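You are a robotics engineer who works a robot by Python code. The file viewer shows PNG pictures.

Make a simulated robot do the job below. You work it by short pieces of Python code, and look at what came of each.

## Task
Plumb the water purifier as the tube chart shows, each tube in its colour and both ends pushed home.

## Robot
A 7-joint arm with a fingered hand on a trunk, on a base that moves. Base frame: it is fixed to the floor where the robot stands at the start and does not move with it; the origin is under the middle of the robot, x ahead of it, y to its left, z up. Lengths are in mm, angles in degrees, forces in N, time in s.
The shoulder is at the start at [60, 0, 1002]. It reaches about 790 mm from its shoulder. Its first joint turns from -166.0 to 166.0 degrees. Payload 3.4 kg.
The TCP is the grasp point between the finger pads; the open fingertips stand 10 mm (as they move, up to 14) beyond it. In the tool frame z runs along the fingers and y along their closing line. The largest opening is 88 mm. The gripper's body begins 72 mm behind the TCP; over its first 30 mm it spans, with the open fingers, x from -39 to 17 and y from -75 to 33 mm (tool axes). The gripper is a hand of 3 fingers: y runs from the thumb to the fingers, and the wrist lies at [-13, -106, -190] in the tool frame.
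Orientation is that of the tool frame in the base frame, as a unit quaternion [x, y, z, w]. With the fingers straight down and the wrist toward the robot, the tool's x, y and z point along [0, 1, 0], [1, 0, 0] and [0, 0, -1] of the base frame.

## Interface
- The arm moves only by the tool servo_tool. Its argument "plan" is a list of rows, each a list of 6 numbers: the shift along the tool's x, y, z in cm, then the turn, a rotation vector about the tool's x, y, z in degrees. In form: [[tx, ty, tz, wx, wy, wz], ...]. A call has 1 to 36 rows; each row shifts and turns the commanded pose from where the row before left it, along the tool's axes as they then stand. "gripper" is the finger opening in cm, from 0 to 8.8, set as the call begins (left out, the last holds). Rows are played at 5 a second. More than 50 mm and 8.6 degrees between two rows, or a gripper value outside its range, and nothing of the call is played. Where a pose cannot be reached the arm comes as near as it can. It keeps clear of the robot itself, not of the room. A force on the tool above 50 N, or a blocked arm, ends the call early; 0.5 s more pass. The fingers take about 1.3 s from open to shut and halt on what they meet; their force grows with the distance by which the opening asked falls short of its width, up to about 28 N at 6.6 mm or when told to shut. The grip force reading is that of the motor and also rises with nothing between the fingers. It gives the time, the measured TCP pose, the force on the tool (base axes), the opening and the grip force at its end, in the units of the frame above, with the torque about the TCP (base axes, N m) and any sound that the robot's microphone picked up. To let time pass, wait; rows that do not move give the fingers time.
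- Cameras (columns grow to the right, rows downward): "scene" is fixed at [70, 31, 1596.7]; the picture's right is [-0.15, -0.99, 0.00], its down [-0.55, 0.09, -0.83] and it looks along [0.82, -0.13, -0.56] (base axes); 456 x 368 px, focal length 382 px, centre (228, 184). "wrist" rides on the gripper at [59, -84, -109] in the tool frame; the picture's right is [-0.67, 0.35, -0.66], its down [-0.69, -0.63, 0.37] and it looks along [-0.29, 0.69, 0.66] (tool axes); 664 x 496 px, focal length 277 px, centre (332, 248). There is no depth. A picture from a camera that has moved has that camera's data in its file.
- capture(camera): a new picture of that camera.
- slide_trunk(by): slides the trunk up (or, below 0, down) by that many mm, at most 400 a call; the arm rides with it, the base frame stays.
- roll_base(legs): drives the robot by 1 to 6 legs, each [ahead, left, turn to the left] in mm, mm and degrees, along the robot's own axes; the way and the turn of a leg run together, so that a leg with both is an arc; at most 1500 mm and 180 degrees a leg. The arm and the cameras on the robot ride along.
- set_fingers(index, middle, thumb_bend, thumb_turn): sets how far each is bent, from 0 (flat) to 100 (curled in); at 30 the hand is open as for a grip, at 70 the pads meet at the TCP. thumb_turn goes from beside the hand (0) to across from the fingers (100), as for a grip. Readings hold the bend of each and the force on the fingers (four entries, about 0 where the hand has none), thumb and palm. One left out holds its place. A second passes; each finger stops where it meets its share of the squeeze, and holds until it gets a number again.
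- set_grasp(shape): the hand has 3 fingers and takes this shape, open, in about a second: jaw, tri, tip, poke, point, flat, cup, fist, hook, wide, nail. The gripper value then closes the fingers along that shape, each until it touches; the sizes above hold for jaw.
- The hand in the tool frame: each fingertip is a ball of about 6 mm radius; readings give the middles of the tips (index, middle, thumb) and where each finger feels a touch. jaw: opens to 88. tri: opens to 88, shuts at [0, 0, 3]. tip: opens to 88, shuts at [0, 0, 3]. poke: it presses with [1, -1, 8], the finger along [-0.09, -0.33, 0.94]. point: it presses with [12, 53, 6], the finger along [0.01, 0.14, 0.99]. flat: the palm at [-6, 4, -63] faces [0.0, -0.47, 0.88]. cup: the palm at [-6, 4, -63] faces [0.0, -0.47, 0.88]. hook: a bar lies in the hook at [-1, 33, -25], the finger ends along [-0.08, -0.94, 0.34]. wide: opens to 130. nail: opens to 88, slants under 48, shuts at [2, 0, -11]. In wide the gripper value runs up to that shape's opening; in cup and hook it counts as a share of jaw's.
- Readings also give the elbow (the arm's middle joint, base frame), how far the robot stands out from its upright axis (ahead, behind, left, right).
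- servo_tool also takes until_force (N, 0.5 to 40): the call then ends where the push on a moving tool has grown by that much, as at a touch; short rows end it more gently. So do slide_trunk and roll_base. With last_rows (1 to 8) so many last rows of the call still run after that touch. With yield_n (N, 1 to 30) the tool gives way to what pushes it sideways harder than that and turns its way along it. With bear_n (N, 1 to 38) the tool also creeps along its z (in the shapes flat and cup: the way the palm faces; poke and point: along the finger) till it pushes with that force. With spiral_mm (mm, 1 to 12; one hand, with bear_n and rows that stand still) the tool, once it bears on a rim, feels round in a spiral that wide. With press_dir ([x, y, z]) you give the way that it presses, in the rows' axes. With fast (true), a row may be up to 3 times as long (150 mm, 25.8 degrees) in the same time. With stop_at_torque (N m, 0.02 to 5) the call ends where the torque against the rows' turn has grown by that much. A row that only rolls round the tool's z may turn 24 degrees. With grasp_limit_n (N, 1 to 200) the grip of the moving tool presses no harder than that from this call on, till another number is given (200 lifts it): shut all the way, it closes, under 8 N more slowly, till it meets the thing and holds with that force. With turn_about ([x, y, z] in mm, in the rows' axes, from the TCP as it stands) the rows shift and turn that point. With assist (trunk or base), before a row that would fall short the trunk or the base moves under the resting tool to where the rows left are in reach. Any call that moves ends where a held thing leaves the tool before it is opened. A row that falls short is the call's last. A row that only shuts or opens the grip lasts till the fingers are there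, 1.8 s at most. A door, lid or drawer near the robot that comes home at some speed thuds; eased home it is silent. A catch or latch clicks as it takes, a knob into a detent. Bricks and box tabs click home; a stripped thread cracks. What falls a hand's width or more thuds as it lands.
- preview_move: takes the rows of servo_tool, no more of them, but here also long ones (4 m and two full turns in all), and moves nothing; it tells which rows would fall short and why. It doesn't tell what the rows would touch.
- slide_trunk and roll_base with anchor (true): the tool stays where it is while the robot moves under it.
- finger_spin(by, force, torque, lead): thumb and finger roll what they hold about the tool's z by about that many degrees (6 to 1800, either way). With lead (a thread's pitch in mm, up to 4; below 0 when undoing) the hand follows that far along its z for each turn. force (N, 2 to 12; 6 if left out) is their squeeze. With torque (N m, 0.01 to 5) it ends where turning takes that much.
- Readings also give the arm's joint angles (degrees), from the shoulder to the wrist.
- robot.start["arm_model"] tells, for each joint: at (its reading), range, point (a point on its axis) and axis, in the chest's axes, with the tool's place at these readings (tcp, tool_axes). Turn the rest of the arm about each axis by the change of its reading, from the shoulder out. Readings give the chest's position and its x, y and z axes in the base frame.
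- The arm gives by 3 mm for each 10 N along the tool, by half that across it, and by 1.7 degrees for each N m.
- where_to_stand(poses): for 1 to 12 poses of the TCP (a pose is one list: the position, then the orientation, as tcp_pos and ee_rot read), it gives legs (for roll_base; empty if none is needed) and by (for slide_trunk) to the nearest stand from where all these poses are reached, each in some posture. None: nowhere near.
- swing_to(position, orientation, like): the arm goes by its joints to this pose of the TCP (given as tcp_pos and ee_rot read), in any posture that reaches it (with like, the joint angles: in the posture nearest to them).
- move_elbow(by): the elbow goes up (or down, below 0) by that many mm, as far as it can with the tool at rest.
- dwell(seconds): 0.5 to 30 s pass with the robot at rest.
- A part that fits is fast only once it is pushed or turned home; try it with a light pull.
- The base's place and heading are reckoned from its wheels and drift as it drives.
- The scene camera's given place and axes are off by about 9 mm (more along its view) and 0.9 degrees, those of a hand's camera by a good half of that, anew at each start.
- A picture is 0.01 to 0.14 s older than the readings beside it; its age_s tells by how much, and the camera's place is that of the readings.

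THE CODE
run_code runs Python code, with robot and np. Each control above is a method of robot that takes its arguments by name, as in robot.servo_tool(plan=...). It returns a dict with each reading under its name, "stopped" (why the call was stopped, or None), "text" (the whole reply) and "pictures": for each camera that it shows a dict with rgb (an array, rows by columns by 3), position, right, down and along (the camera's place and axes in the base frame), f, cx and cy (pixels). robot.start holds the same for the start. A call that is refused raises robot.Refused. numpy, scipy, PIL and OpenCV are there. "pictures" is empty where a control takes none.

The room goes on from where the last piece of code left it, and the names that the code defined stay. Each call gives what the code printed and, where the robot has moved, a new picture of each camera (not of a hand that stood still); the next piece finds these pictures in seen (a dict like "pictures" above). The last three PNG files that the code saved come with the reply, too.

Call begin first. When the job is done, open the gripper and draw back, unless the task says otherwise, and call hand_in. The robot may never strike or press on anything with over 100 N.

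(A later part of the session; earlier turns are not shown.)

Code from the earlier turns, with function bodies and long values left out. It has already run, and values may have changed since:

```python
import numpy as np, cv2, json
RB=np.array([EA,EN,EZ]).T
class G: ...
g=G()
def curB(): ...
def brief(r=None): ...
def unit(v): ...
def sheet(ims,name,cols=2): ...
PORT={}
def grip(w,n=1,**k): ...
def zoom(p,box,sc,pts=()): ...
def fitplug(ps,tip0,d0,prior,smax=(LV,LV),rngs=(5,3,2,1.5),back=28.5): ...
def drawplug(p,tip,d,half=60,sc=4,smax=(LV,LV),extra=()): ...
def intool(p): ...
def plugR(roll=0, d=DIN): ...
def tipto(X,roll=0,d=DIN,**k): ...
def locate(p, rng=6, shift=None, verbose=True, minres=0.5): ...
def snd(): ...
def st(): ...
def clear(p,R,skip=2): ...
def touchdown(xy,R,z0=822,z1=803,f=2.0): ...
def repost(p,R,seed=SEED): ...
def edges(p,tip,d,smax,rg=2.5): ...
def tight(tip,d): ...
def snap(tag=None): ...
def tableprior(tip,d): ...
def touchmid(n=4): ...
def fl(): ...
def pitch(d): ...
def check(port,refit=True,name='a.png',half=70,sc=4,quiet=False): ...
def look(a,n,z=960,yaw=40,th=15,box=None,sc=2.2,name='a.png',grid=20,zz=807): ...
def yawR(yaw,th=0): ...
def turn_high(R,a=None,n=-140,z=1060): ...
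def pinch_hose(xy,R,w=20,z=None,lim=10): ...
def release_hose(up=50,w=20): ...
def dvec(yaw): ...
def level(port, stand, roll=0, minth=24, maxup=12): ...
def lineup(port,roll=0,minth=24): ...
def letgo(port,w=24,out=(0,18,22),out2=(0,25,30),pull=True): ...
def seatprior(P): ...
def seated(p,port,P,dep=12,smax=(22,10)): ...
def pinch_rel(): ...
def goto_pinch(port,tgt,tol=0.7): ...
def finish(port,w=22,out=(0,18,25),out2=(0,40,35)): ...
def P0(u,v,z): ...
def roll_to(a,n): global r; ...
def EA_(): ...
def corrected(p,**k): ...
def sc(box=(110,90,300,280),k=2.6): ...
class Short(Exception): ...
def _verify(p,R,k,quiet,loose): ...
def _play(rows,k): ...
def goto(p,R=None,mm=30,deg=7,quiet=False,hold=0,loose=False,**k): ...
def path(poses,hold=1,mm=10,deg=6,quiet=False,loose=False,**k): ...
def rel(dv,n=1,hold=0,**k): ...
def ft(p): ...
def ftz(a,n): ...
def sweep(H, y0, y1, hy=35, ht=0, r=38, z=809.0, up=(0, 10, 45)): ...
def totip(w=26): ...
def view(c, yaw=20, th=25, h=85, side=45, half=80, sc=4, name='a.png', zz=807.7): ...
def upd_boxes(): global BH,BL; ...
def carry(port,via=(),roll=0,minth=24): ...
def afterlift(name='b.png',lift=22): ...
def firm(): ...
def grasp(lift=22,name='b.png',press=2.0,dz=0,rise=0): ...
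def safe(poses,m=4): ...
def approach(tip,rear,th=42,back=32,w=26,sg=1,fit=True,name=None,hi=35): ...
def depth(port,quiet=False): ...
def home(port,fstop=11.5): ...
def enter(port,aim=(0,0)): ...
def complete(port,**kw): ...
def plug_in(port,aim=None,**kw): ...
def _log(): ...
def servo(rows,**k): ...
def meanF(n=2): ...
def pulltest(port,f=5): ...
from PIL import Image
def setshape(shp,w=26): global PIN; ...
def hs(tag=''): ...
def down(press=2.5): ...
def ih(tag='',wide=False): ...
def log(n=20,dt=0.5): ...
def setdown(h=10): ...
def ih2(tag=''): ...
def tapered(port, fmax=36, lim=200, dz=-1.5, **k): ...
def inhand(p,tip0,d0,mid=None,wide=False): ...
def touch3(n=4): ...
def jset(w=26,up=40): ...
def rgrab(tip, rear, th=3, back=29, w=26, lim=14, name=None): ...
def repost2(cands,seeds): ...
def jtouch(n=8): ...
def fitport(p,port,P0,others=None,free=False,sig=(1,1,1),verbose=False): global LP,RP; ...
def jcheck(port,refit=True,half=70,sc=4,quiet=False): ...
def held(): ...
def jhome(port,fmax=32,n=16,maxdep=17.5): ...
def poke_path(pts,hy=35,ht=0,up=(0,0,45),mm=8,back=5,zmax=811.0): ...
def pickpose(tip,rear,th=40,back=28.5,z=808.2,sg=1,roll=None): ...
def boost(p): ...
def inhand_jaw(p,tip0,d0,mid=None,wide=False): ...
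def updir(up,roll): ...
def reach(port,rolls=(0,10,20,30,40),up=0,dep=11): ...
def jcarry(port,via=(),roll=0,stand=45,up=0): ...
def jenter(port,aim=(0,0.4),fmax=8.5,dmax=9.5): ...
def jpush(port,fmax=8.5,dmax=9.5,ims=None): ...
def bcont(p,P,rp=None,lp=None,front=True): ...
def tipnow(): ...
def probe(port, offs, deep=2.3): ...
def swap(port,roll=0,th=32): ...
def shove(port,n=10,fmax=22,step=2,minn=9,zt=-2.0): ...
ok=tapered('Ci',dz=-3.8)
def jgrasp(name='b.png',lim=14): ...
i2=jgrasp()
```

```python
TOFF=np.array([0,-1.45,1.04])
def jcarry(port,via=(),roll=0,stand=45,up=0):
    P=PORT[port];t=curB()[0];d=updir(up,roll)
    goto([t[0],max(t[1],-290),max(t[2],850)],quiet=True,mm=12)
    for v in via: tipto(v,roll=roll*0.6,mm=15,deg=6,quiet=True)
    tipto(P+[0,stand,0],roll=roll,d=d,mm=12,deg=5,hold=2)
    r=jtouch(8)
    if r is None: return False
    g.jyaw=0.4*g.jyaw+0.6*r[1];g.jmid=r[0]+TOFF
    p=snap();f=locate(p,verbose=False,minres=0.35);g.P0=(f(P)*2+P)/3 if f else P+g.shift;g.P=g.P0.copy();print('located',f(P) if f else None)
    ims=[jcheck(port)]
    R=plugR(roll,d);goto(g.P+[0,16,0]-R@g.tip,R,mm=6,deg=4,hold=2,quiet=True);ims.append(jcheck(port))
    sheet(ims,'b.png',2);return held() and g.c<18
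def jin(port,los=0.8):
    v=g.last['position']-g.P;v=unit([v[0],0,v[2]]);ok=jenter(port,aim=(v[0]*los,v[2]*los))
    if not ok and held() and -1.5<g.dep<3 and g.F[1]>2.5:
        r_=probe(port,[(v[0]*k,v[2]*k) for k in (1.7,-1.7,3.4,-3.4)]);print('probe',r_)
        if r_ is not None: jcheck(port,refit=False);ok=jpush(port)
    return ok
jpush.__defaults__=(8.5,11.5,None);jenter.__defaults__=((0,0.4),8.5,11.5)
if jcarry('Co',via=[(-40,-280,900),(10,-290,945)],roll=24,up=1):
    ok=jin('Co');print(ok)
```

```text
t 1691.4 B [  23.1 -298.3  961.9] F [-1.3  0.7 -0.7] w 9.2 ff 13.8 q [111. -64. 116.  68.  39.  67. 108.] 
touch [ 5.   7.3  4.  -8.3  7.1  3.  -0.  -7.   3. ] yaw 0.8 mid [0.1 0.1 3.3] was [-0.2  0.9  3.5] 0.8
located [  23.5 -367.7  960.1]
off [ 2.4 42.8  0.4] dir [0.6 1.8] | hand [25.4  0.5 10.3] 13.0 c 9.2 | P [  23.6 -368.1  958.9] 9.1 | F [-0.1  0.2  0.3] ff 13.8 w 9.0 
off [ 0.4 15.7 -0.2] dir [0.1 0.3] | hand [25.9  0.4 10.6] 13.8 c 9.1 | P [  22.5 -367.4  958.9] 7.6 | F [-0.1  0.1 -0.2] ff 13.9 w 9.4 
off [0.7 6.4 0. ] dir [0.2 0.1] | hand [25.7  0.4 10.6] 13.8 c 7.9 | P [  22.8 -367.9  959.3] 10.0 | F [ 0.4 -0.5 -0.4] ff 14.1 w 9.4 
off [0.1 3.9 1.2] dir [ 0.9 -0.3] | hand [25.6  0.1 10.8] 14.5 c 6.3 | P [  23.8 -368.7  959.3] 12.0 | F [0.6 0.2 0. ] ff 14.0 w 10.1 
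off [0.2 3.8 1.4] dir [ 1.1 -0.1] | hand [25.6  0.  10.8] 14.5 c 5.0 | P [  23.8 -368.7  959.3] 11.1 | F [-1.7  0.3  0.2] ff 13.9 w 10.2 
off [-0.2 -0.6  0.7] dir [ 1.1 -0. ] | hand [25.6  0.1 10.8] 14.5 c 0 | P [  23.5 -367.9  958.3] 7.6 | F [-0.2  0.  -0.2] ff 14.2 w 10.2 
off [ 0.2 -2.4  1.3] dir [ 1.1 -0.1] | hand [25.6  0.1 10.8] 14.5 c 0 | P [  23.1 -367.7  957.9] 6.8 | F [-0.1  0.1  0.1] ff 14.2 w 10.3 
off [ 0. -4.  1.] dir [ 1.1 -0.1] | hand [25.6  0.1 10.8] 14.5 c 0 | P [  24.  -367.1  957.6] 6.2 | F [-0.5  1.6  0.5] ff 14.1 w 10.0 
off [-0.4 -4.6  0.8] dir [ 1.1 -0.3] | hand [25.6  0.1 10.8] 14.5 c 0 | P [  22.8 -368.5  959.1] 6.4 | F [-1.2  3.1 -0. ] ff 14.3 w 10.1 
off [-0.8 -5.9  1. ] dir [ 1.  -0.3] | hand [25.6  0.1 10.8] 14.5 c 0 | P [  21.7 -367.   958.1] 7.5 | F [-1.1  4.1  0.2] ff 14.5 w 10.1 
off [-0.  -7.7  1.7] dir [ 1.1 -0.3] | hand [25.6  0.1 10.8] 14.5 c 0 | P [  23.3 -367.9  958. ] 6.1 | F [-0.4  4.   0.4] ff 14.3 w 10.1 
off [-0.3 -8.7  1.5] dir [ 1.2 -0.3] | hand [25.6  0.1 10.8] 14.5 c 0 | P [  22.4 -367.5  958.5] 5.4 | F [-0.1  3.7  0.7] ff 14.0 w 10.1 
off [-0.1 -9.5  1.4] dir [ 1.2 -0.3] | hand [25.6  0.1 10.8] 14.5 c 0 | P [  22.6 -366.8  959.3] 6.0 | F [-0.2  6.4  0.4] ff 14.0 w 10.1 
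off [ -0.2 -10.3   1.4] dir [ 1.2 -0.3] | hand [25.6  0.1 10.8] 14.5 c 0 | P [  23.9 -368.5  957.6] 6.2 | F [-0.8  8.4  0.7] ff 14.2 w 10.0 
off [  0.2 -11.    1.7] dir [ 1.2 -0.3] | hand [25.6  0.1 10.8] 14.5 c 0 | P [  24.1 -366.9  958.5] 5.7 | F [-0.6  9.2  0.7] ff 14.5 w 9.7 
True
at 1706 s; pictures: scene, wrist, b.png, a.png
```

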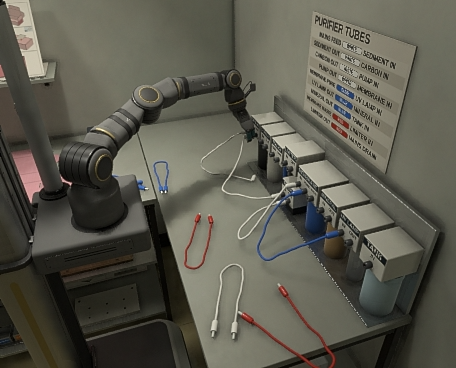

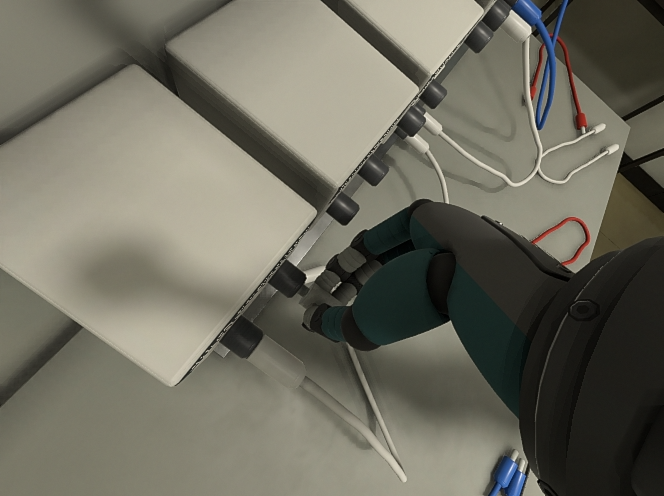

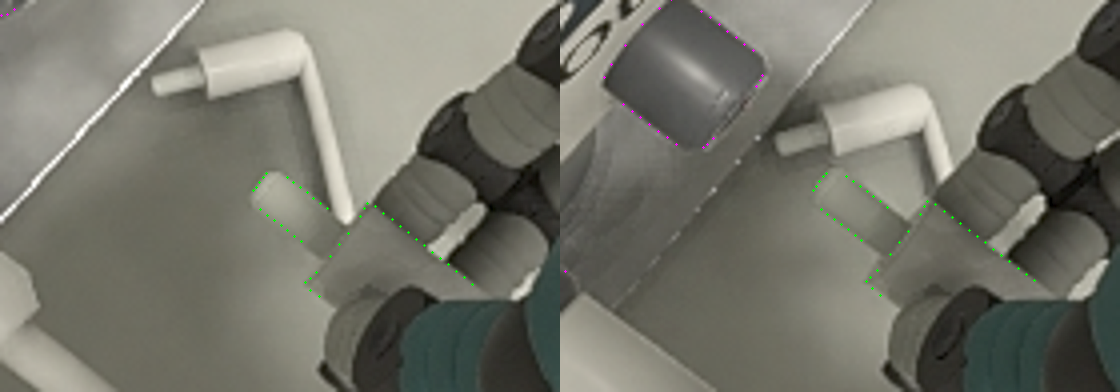

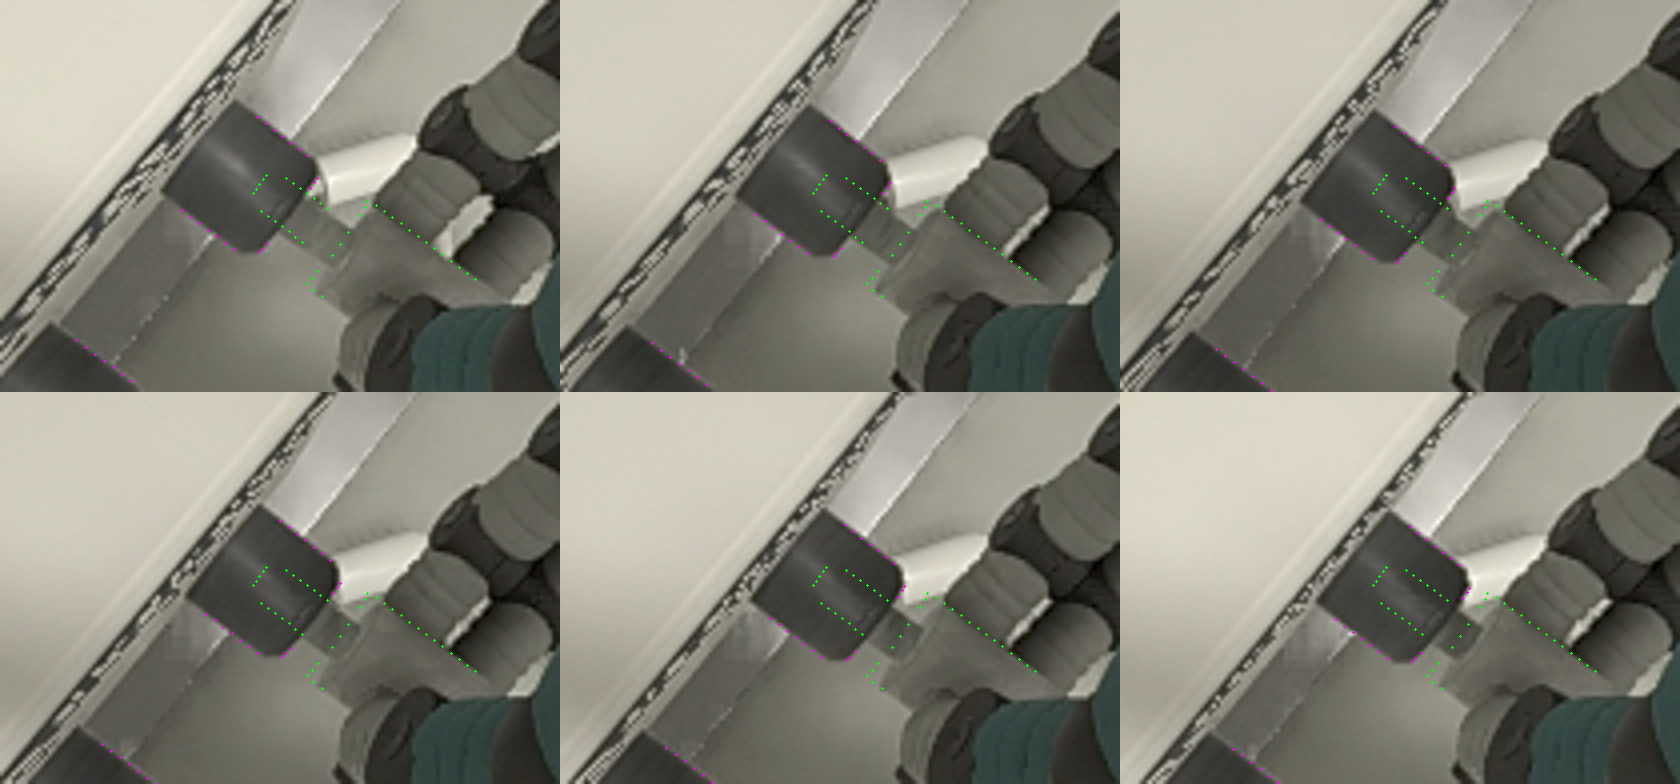

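```python
def jfinish(port,roll=0,th=32,**k):
    swap(port,roll,th);ok=tapered(port);print(ok)
    if ok: finish(port,w=20,**k);upd_boxes()
    return ok
jfinish('Co',roll=12,th=34)
```

```text
seat [ 0.2 -7.6 -0.1] [ -0.4 -57.3   1.4] 6.2
clear (9.9, 3, 30) (7.6, 3, 30)
pinch at [ 0.1 42.1 -5.7]
seat [ 0.3 -7.5 -0. ] [ -0.5 -57.3   1.1] 8.4
[-0.8  4.   0.3] [None, None, [4.1, -5.4, 4.8]]
[-1.3  6.7  0.8] [[4.4, 3.8, 3.8], None, [3.8, -4.4, 5.4]]
[-8.5  3.7 -4.3] 0.1 28.1 [[4.4, -3.1, -2.4], None, None]
no two-sided hold
False
at 1727 s; pictures: scene, wrist, b.png
```

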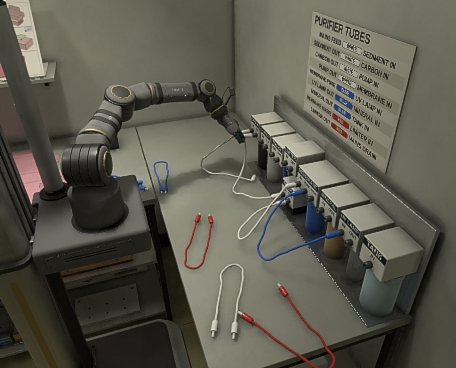

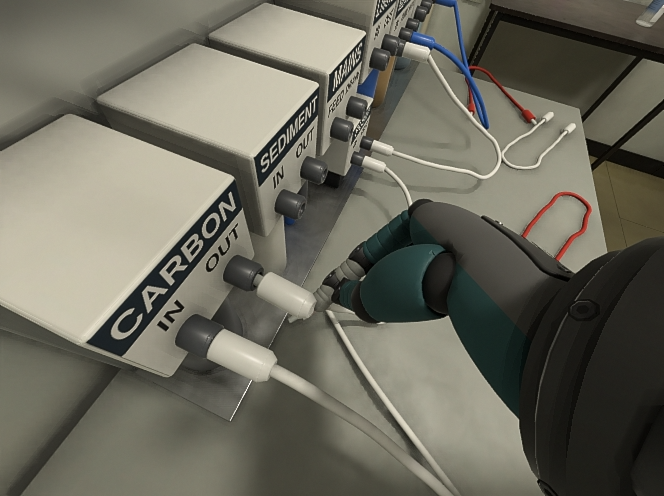

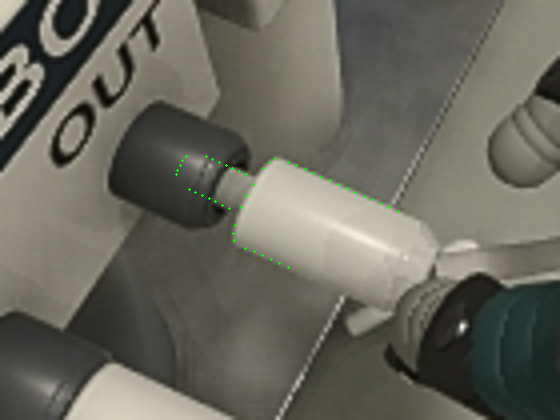

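```python
rel([0,4,0],2,2,gripper=2.0,grasp_limit_n=200);print(meanF())
rel([0,3,3],2,2);print(meanF())
p=snap();f=locate(p,minres=0.35,verbose=False);g.P=f(PORT['Co']);print(pinch_rel())
tp,d=seated(p,'Co',g.P,7.5)
Image.fromarray(zoom(p,(210,220,420,380),5)).save('a.png')
```

```text
[0.2 0.3 0.3]
[ 0.1 -0.  -0.2]
[-0.7 43.9 -1.9]
seat [ 0.4 -7.1 -0.1] [ -0.8 -57.3   1.8] 6.9
at 1731 s; pictures: scene, wrist, a.png
```

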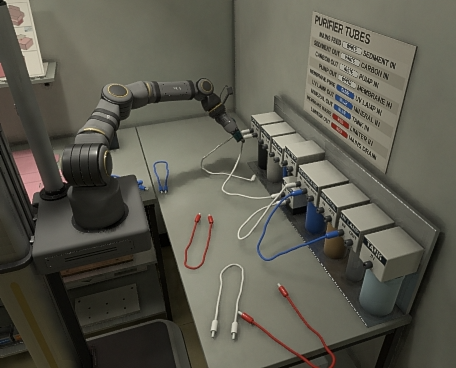

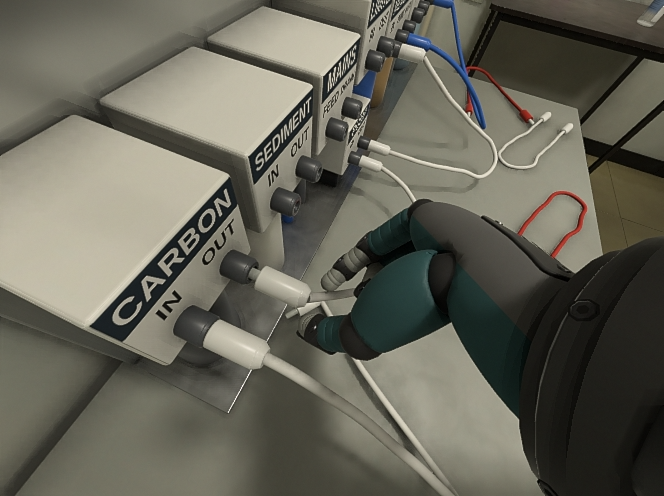

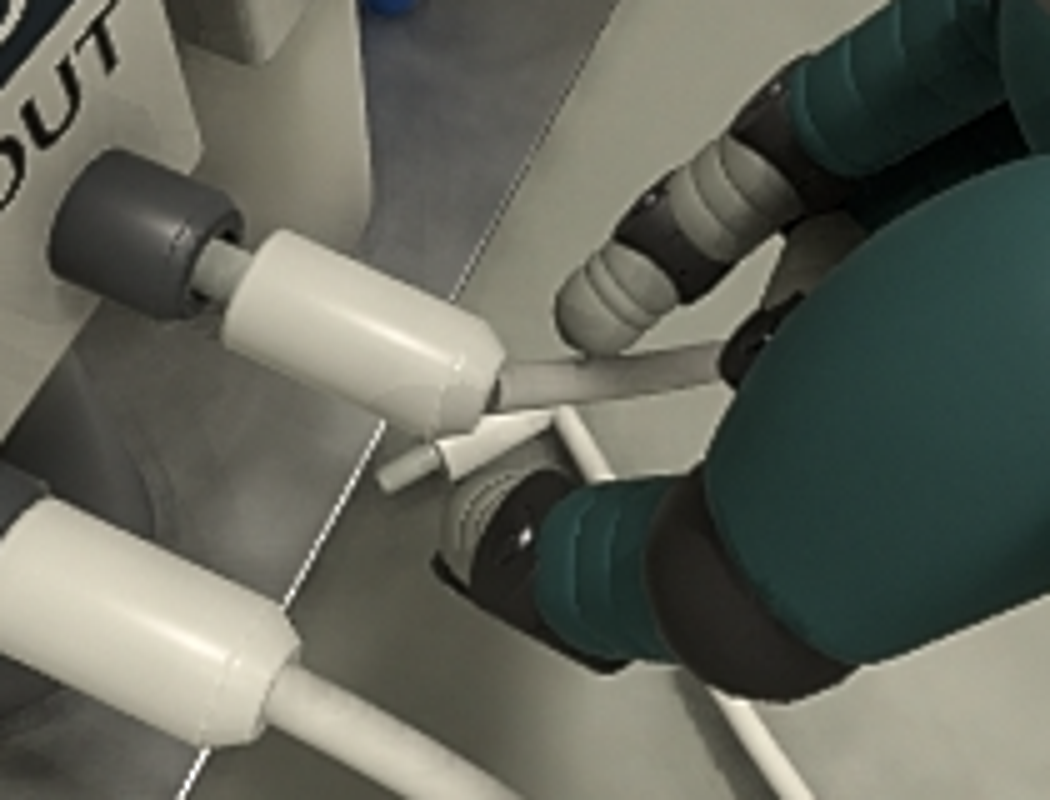

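```python
def goto_pinch(port,tgt,tol=0.7):
    for i in range(7):
        p=snap();f=locate(p,minres=0.35,verbose=False)
        if f: g.P=f(PORT[port])
        e=np.array(tgt)-pinch_rel()
        if np.linalg.norm(e[[0,2]])<tol and abs(e[1])<1.5 or i==6: break
        rel(e*(0.8 if i else 0.9),int(np.linalg.norm(e)/6)+1,2)
    print('pinch at',pinch_rel());return p
def tapered(port,fmax=36,lim=200,dz=-2.6,**k):
    # plug is part-way in and let go: push it home from its rear taper
    p=goto_pinch(port,[0.4,43,dz]);tp,d=seated(p,port,g.P,7.5)
    if (tp-g.P)[1]<-11.7: print('already home');return True
    grip(8.5,3,grasp_limit_n=15)
    rel([0,-14,0],14,0,until_force=5);F=meanF();t=g.r.get('touch');print(F,t)
    for i in range(3):
        if t and t[0] and t[2]: break
        rel([0.7 if t and t[2] else -0.7 if t and t[0] else 0,-1.0,0],1,2);F=meanF();t=g.r.get('touch');print(F,t)
    if not(t and t[0] and t[2]): print('no two-sided touch');return False
    rel([0,-2.5,0],2,2);print(meanF(),g.r.get('touch'))
    rel([0,-1.0,0],2,2,gripper=0,grasp_limit_n=lim);print(meanF(),g.r['gripper_width'],g.r['finger_force'],g.r.get('touch'))
    t=g.r.get('touch')
    if not(t and t[0] and t[2]): print('no two-sided hold');rel([0,4,0],2,1,gripper=2.0);return False
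    return shove(port,16,fmax,minn=27)
ok=tapered('Co');print(ok)
if ok: finish('Co',w=20);upd_boxes()
```

```text
pinch at [ 0.  43.1 -2.4]
seat [ 0.2 -6.7 -0.1] [ -1.6 -57.3   1. ] 7.9
[ 0.8  2.4 -0.5] [[0.9, 6.5, 2.9], None, [0.9, -6.9, 3.0]]
[ 0.6  4.1 -0.8] [[0.5, 7.3, 3.3], None, [0.3, -6.3, 2.2]]
[ 4.   4.1 -3.9] 6.2 27.7 [[1.4, 4.9, -2.7], None, [0.5, -3.6, -5.5]]
  pinch [ 1.4 26.5 -8.2] F [ 3.3  7.9 -4.3] w 6.1 27.6 
False
at 1741 s; pictures: scene, wrist, a.png
```

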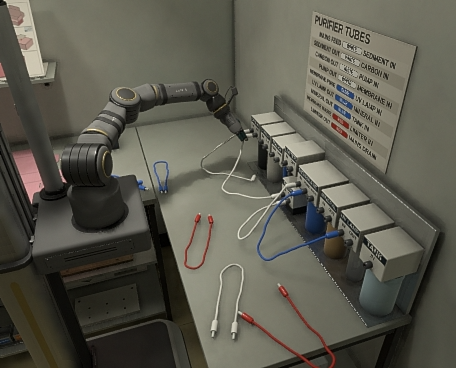

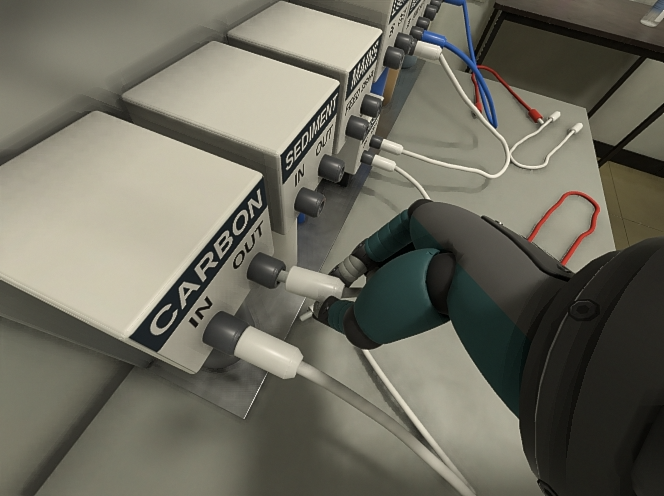

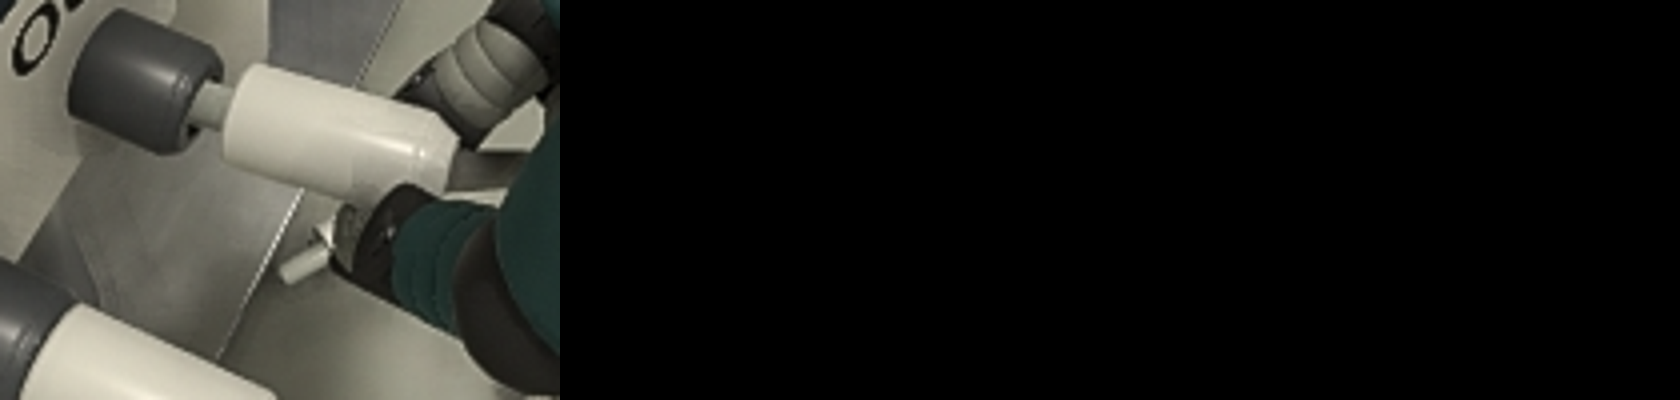

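```python
grip(21,3,grasp_limit_n=200);print(meanF());brief()
for i in range(2):
    p=snap();f=locate(p,minres=0.35,verbose=True);g.P=f(PORT['Co']);print(pinch_rel(),g.P,curB()[0])
    tp,d=seated(p,'Co',g.P,7)
    if i==0: rel([0,6,6],3,2);print(meanF());brief()
Image.fromarray(zoom(p,(210,220,420,380),5)).save('a.png')
```

```text
[ 0.2 -0.1 -0.3]
t 1744.5 B [  22.9 -338.9  951.4] F [0.4 0.  0.2] w 21.5 ff 0.1 q [111. -77. 110.  56.  30.  66. 133.] 
locate 8 feat; cost 4.4 shift [-2.3  1.2  1.2] rot [-0.  -0.1  0.1]
[  2.   26.5 -10.8] [  22.2 -368.   960.3] [  22.9 -338.9  951.4]
seat [ 0.2 -6.7 -0. ] [  1.8 -57.3   0.5] 8.2
[ 0.2 -0.   0.2]
t 1746.1 B [  19.7 -335.9  963.3] F [0.4 0.1 0.5] w 21.5 ff 0.0 q [110. -75. 110.  58.  30.  66. 132.] 
locate 8 feat; cost 3.8 shift [-2.6  1.2 -0.2] rot [ 0.  -0.1  0.1]
[-0.9 29.3  2.6] [  21.9 -367.8  958.8] [  19.7 -335.9  963.3]
seat [ 0.1 -7.  -0.1] [  2.5 -57.2   1.8] 11.6
at 1746 s; pictures: scene, wrist, a.png
```

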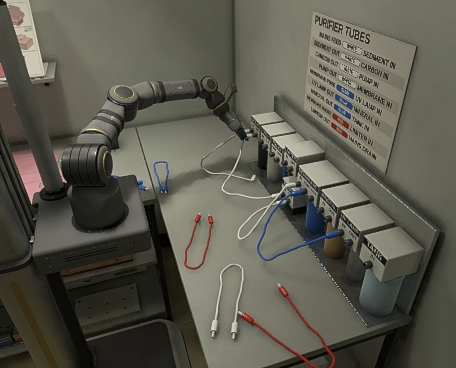

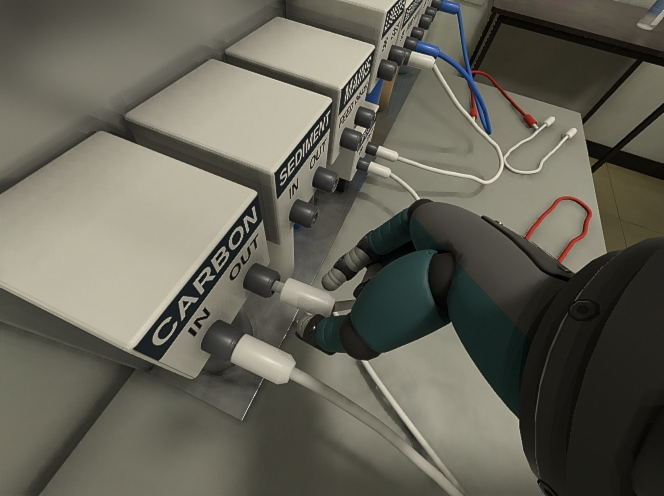

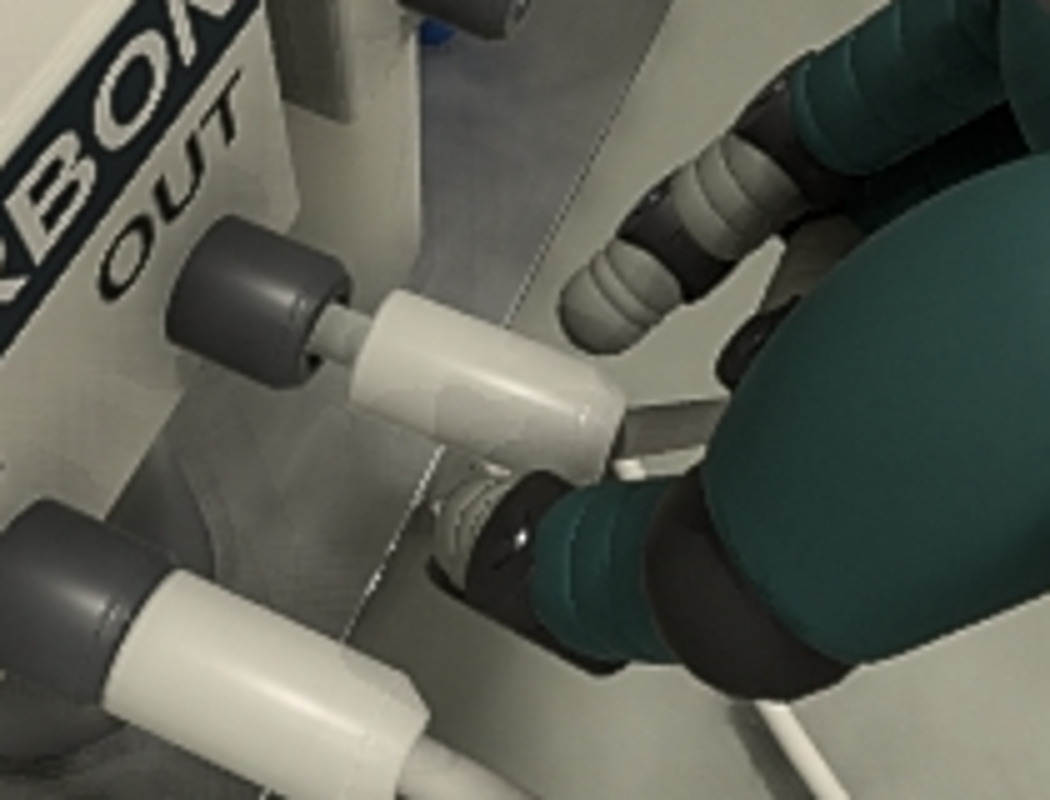

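```python
def tst(dv,n=2,hold=2):
    p0=curB()[0];rel(dv,n,hold);p1=curB()[0];g.r=robot.dwell(seconds=1.0);p2=curB()[0]
    print(dv,'err',p1-p0-dv,'later',p2-p1,g.r['joint angles'],g.r['chest position'][2])
tst([0,12,14],4)
for dv in ([0,6,0],[0,-6,0],[0,0,4],[0,0,-4],[0,-3,0],[0,-3,0],[0,6,0]): tst(dv)
```

```text
[0, 12, 14] err [1.8 1.3 1. ] later [ 0.1 -0.3  0.2] [106.4, -73.0, 108.4, 61.8, 29.3, 66.6, 131.0] 1108.3
[0, 6, 0] err [ 0.6 -0.1 -0.3] later [ 0.1  0.1 -0.1] [104.9, -72.5, 108.1, 63.9, 29.2, 66.1, 130.9] 1108.3
[0, -6, 0] err [-1.4 -0.4 -0.3] later [-0.3 -0.2 -0.4] [106.4, -73.1, 108.3, 61.9, 29.4, 66.6, 131.0] 1108.3
[0, 0, 4] err [1.1 0.5 1. ] later [ 0.1 -0.   0. ] [106.3, -72.7, 108.0, 61.8, 29.3, 66.9, 130.7] 1108.3
[0, 0, -4] err [-0.1 -0.2 -0.4] later [0. 0. 0.] [106.3, -73.1, 108.2, 62.0, 29.5, 66.5, 130.9] 1108.3
[0, -3, 0] err [-1.4  0.6  1. ] later [-0.  -0.1  0. ] [107.2, -73.4, 108.3, 60.8, 29.6, 66.9, 130.9] 1108.3
[0, -3, 0] err [ 1.  -1.3 -2. ] later [0.  0.1 0. ] [108.0, -73.7, 108.4, 59.6, 29.7, 67.2, 131.0] 1108.3
[0, 6, 0] err [-0.1 -0.3  1.1] later [ 0.1  0.4 -0.5] [106.5, -73.2, 108.1, 61.7, 29.6, 66.6, 130.8] 1108.3
at 1762 s; pictures: scene, wrist
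```

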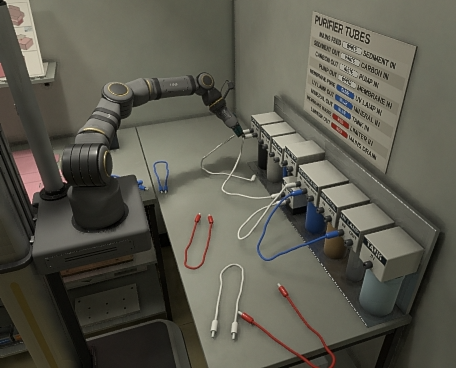

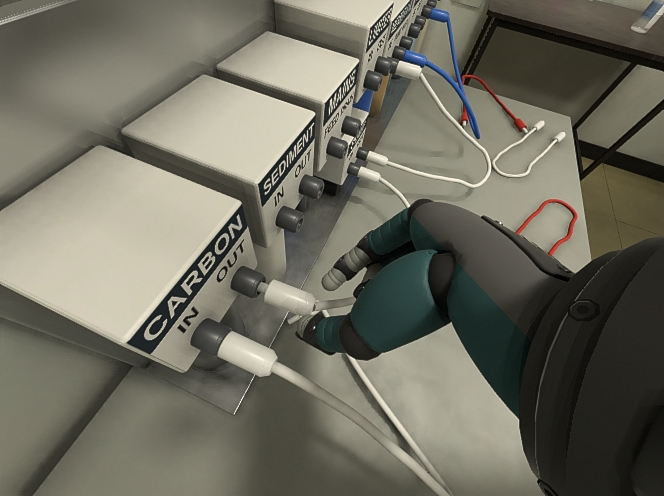

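```python
def tapered(port,fmax=30,dz=-1.8,**k):
    # plug is part-way in and let go: push it home from its rear end
    p=goto_pinch(port,[0.3,46,dz]);tp,d=seated(p,port,g.P,7.5)
    if (tp-g.P)[1]<-11.7: print('already home');return True
    grip(3.5,3,grasp_limit_n=200);print(g.r['gripper_width'],g.r['finger_force'],g.r.get('touch'))
    for i in range(9):
        rel([0,-1.5,0],1,2);g.F=np.array(g.r['mean force'])@RB
        if g.F[1]>2.5: break
    p=snap();f=locate(p,minres=0.35,verbose=False)
    if f: g.P=f(PORT[port])
    t=g.r.get('touch');print('met at',pinch_rel(),g.F,t)
    if not(t and t[0] and t[2]) and pinch_rel()[1]<33: print('no two-sided touch');rel([0,6,0],2,1,gripper=2.0);return False
    rel([0,-1.0,0],1,2,gripper=0);g.F=np.array(g.r['mean force'])@RB;t=g.r.get('touch');print(g.F,g.r['gripper_width'],g.r['finger_force'],t)
    if not(t and t[0] and t[2]) or np.linalg.norm(g.F[[0,2]])>4: print('no two-sided hold');rel([0,5,0],2,1,gripper=2.0);return False
    return shove(port,12,fmax,minn=28,zt=dz)
ok=tapered('Co');print(ok)
if ok: finish('Co',w=20);upd_boxes()
```

```text
pinch at [ 0.1 46.3 -1.3]
seat [ 0.3 -6.5 -0.1] [  1.6 -57.3  -0.5] 7.1
4.8 0.1 None
met at [-0.3 41.7 -1.5] [ 0.1  2.7 -0.2] [None, None, [4.2, -6.5, 6.1]]
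[-1.9  5.2  0.1] 0.0 23.9 [[5.0, -4.5, 1.9], None, None]
no two-sided hold
False
at 1773 s; pictures: scene, wrist
```

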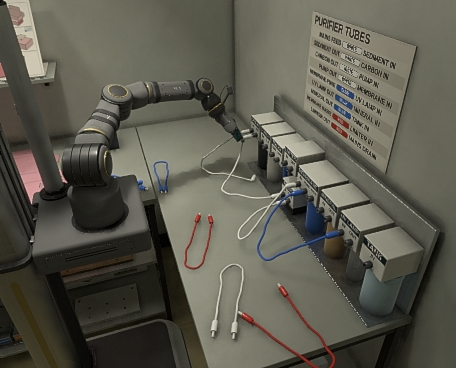

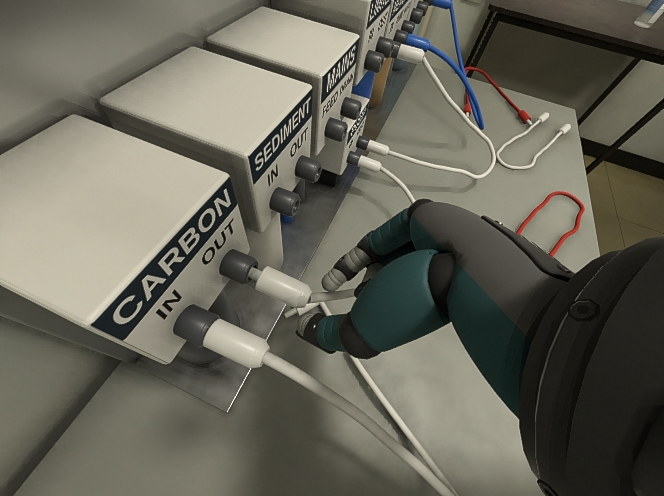

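```python
def tapered(port,fmax=30,dz=-1.8,da=0.6,**k):
    # plug is part-way in and let go: push it home from its rear taper
    p=goto_pinch(port,[da,44,dz]);tp,d=seated(p,port,g.P,7.5)
    if (tp-g.P)[1]<-11.7: print('already home');return True
    nrear=43.5+(tp-g.P)[1]
    grip(6.5,3,grasp_limit_n=200);both=0
    for i in range(14):
        t=g.r.get('touch');lat=0.6 if t and t[2] and not t[0] else -0.6 if t and t[0] and not t[2] else 0
        rel([lat,-0.6 if lat else -1.3,0],1,2);g.F=np.array(g.r['mean force'])@RB;t=g.r.get('touch')
        if t: print('   ',pinch_rel(),g.F,g.r['gripper_width'],t)
        if t and t[0] and t[2] and g.F[1]>1.5: both=1;break
        if pinch_rel()[1]<nrear-4 or g.F[1]>7: break
    if not both: print('no two-sided touch');rel([0,6,0],2,1,gripper=2.0);return False
    rel([0,-1.5,0],1,2);g.F=np.array(g.r['mean force'])@RB;print('   ',pinch_rel(),g.F,g.r['gripper_width'],g.r.get('touch'))
    rel([0,-1.0,0],1,2,gripper=0);g.F=np.array(g.r['mean force'])@RB;t=g.r.get('touch');print(g.F,g.r['gripper_width'],g.r['finger_force'],t)
    if not(t and t[0] and t[2]) or np.linalg.norm(g.F[[0,2]])>4: print('no two-sided hold');rel([0,5,0],2,1,gripper=2.0);return False
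    return shove(port,12,fmax,minn=28,zt=dz)
ok=tapered('Co');print(ok)
if ok: finish('Co',w=20);upd_boxes()
```

```text
pinch at [ 0.4 43.9 -1.7]
seat [ 0.2 -5.9 -0.1] [ -1.3 -57.2   2.8] 7.6
    [ 0.6 42.5 -0.2] [-0.3  0.7 -0.4] 5.9 [None, None, [4.0, -7.3, 5.0]]
    [-0.2 41.7 -1.4] [-0.5  1.4 -0.2] 5.9 [None, None, [2.7, -5.8, 6.3]]
    [ 0.9 39.9 -1.7] [-0.9  1.7  0.1] 7.2 [None, None, [2.0, -5.8, 4.8]]
    [ 1.4 39.8 -1.8] [-0.7  1.8  0.2] 7.0 [[3.1, 3.8, 4.5], None, [3.0, -6.3, 4.0]]
    [ 2.2 39.9 -0.9] [-1.4  4.4  0. ] 6.8 [[1.9, 4.9, 5.3], None, [0.8, -6.4, 4.5]]
[-1.9  7.4 -0.1] 5.6 5.0 [[1.8, 5.2, 4.2], None, [2.5, -4.8, 3.2]]
  pinch [ 2.6 38.  -1.2] F [-1.2 10.5  0.3] w 5.7 4.9 
  pinch [ 2.7 37.6 -0.5] F [-1.7 13.1  0.1] w 5.7 5.3 
  pinch [ 2.5 36.6 -0.8] F [-1.7 17.  -0.3] w 5.6 5.3 
locate: too few 0
  pinch [ 3.  35.5 -2.6] F [-2.3 19.4  1.3] w 5.7 5.3 
  pinch [-1.1 31.8 -1.8] F [-3.4 16.2  0.9] w 4.1 25.8 
  pinch [-1.3 31.2 -1.8] F [-7.  20.4  0.7] w 0.6 28.1 
False
at 1792 s; pictures: scene, wrist, a.png
```

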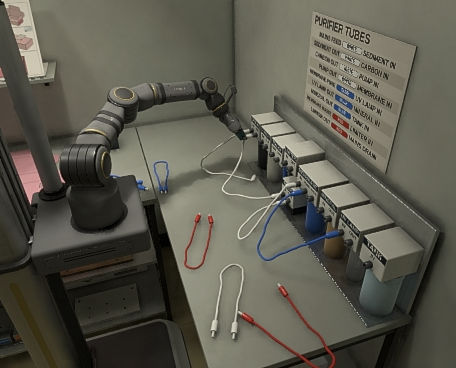

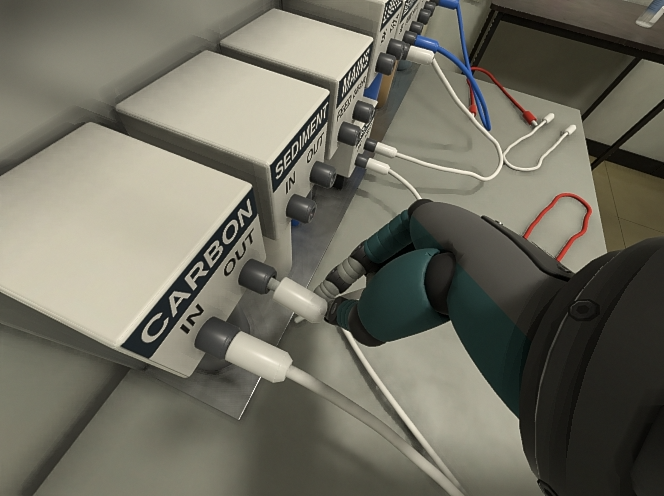

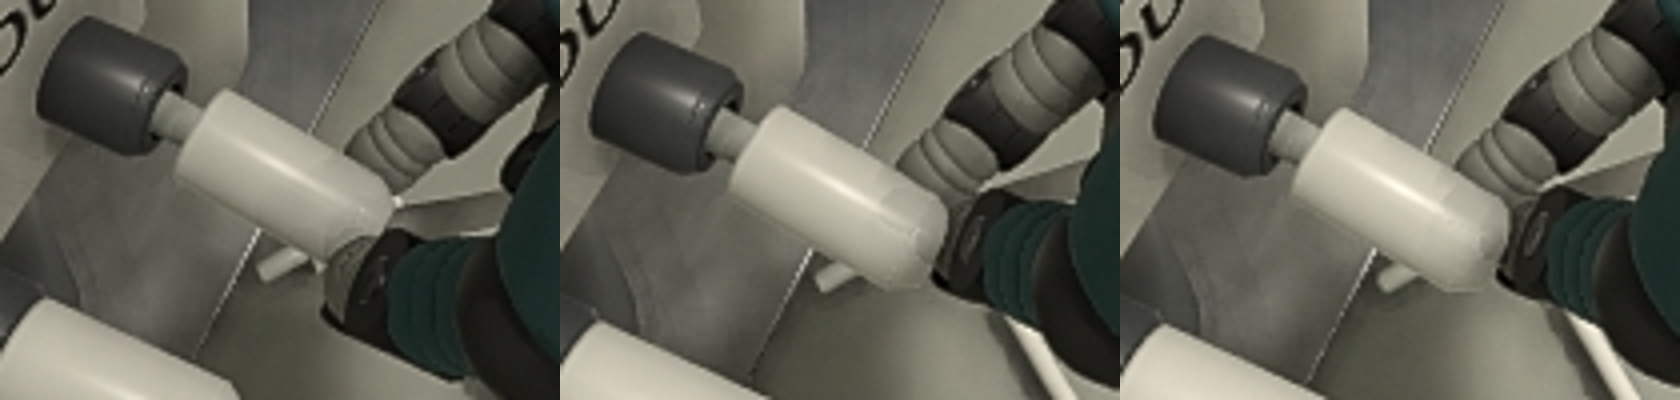

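```python
rel([0,5,0],3,1);print(meanF());rel([0.5,3,0],2,2,gripper=2.1,grasp_limit_n=200);print(meanF())
p=snap();f=locate(p,minres=0.35,verbose=True);g.P=f(PORT['Co']) if f else g.P;print(pinch_rel())
tp,d=seated(p,'Co',g.P,7)
Image.fromarray(drawplug(p,tp,d,half=70,sc=6,smax=(22,10))).save('a.png')
```

```text
[-7.5 10.1  0.2]
[-0.1  0.1 -0.3]
locate 6 feat; cost 2.3 shift [-2.7  1.6  1.8] rot [ 0.  -0.1  0.1]
[ 2.  31.7 -2.6]
seat [ 0.1 -6.4 -0.1] [ -0.8 -57.3   0.1] 10.5
at 1796 s; pictures: scene, wrist, a.png
```

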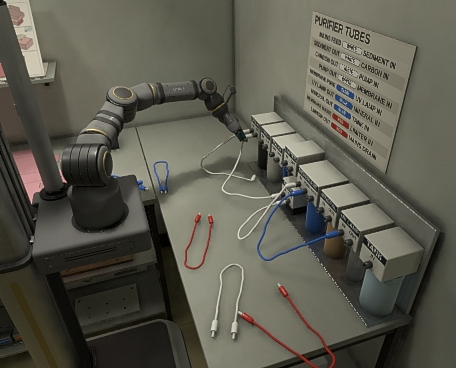

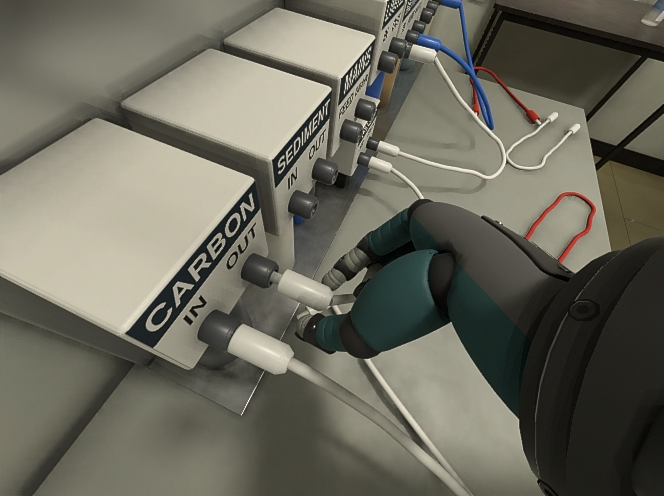

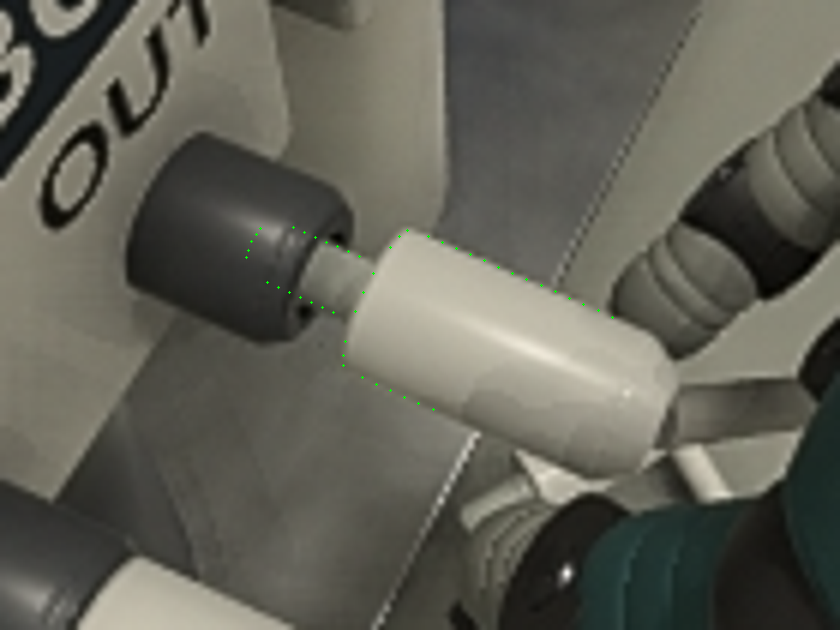

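```python
def sleeve(port,lim=20,fstop=12.5,dz=-0.8,da=0.8,n=25):
    p=goto_pinch(port,[da,n,dz]);grip(0,4,grasp_limit_n=lim);F=meanF();print('shut',F,g.r['gripper_width'],g.r['finger_force'],g.r.get('touch'))
    snapped=False;ims=[]
    for i in range(14):
        corr=np.clip(g.F*[0.3,0,0.3],-0.6,0.6)*(np.abs(g.F)>0.9);big=np.linalg.norm(g.F[[0,2]])>2.2
        rel(corr+[0,0 if big else -1.5,0],1,2);h=snd();depth(port);ims.append(g.im)
        snapped|=any('snap' in x for x in h)
        if g.r['stopped'] or not held() or np.linalg.norm(g.F[[0,2]])>5.5 or pinch_rel()[1]<9: break
        if g.F[1]>fstop: break
    sheet(ims[-3:],'a.png',3);print(pinch_rel(),snapped);return snapped
g.dep=6.4
ok=sleeve('Co')
```

```text
pinch at [ 0.9 25.3 -0.2]
shut [-0.4 -0.2  0.3] 8.1 20.2 [[1.0, 7.9, 2.6], None, [0.2, -6.6, 3.1]]
   depth 6.9 lat [ 0.2 -0.1] dir [-0.2  1.9] c 9.2 F [-0.3  2.2  0.1] w 8.1 19.4 
   depth 6.8 lat [ 0.1 -0.1] dir [-0.7  1.3] c 9.5 F [-1.   3.7  0.2] w 8.1 20.3 
   depth 6.9 lat [ 0.3 -0.1] dir [1.3 1.5] c 9.0 F [-0.7  6.4  0.2] w 8.1 20.5 
   depth 7.4 lat [ 0.4 -0.1] dir [1.3 0.4] c 8.8 F [-2.1  8.6 -0.3] w 8.1 20.1 
   depth 7.8 lat [ 0.4 -0.1] dir [1.2 0.1] c 8.8 F [-1.7 10.1  0.3] w 8.1 19.9 
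   depth 8.2 lat [ 0.2 -0.1] dir [1.7 0.4] c 9.9 F [-1.3 12.7 -0.5] w 7.9 19.7 
[-0.  21.2  0.4] False
at 1804 s; pictures: scene, wrist, a.png
```

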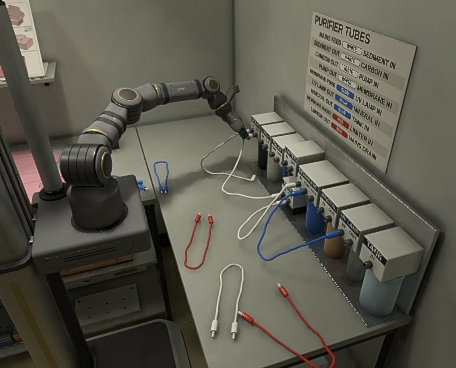

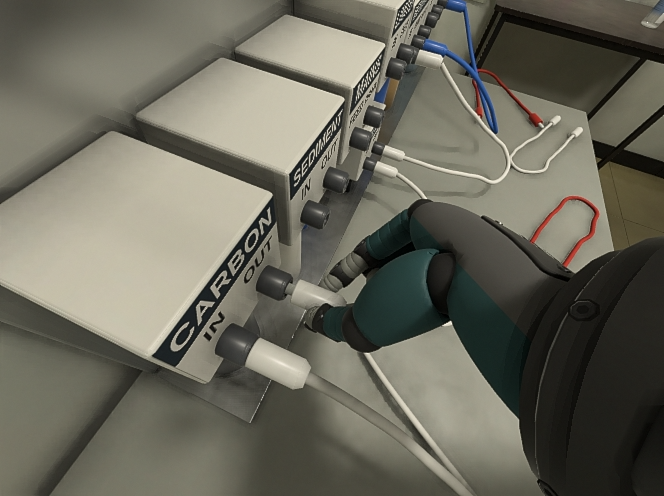

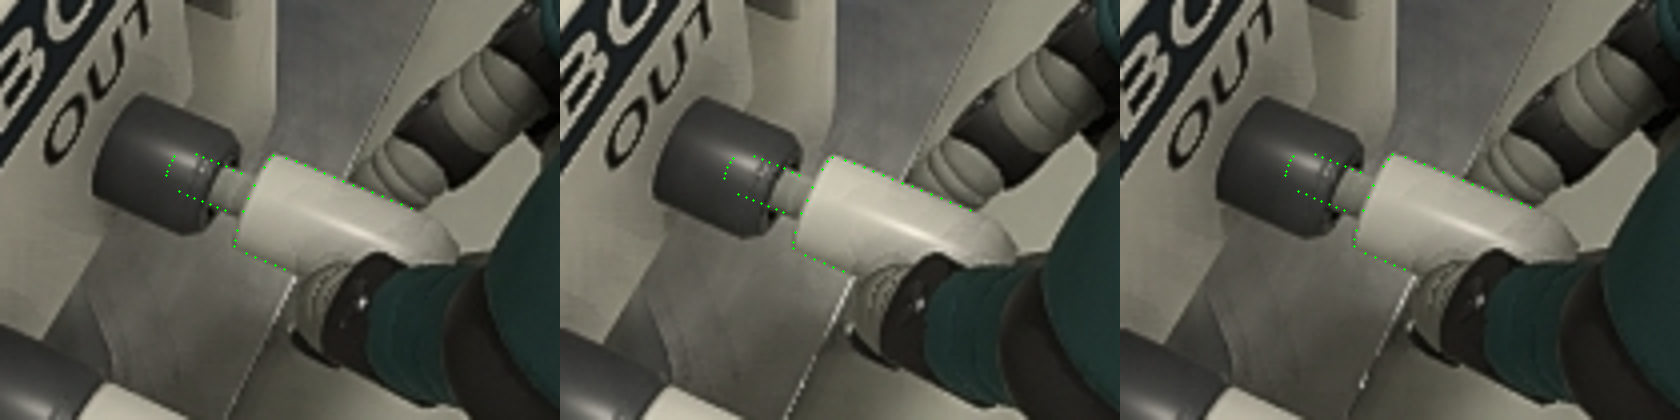

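```python
def more(port,fstop=24,n=10):
    snapped=False;ims=[];Fm=0
    for i in range(n):
        corr=np.clip(g.F*[0.25,0,0.25],-0.5,0.5)*(np.abs(g.F)>1.2)
        rel(corr+[0,-1.5,0],1,2);h=snd();depth(port);ims.append(g.im);print('      pinch',pinch_rel())
        if snapped and g.F[1]>13: break
        snapped|=any('snap' in x for x in h)
        if g.r['stopped'] or not held() or np.linalg.norm(g.F[[0,2]])>5.5 or pinch_rel()[1]<10 or g.F[1]>fstop: break
    sheet(ims[-3:],'a.png',3);return snapped
grip(0,2,grasp_limit_n=200);print(meanF(),g.r['finger_force'])
ok=more('Co');print(ok)
```

```text
[-0.5 13.2 -0.1] 27.7
   ** 1805.6 heard: snap
   depth 12.4 lat [ 0.5 -0.2] dir [2.7 1.4] c 11.2 F [-0.8 11.4 -0.3] w 7.2 27.9 ['heard: snap']
      pinch [ 0.6 18.3  0.4]
   depth 13.2 lat [ 0.6 -0.3] dir [2.6 1.8] c 11.3 F [-0.1 10.9  0.1] w 7.2 28.0 
      pinch [ 0.5 17.3 -0.2]
   depth 13.3 lat [ 0.5 -0.2] dir [1.8 1.5] c 10.3 F [-1.  13.8  0.2] w 7.4 27.9 
      pinch [ 0.9 16.8 -0. ]
True
at 1807 s; pictures: scene, wrist, a.png
```

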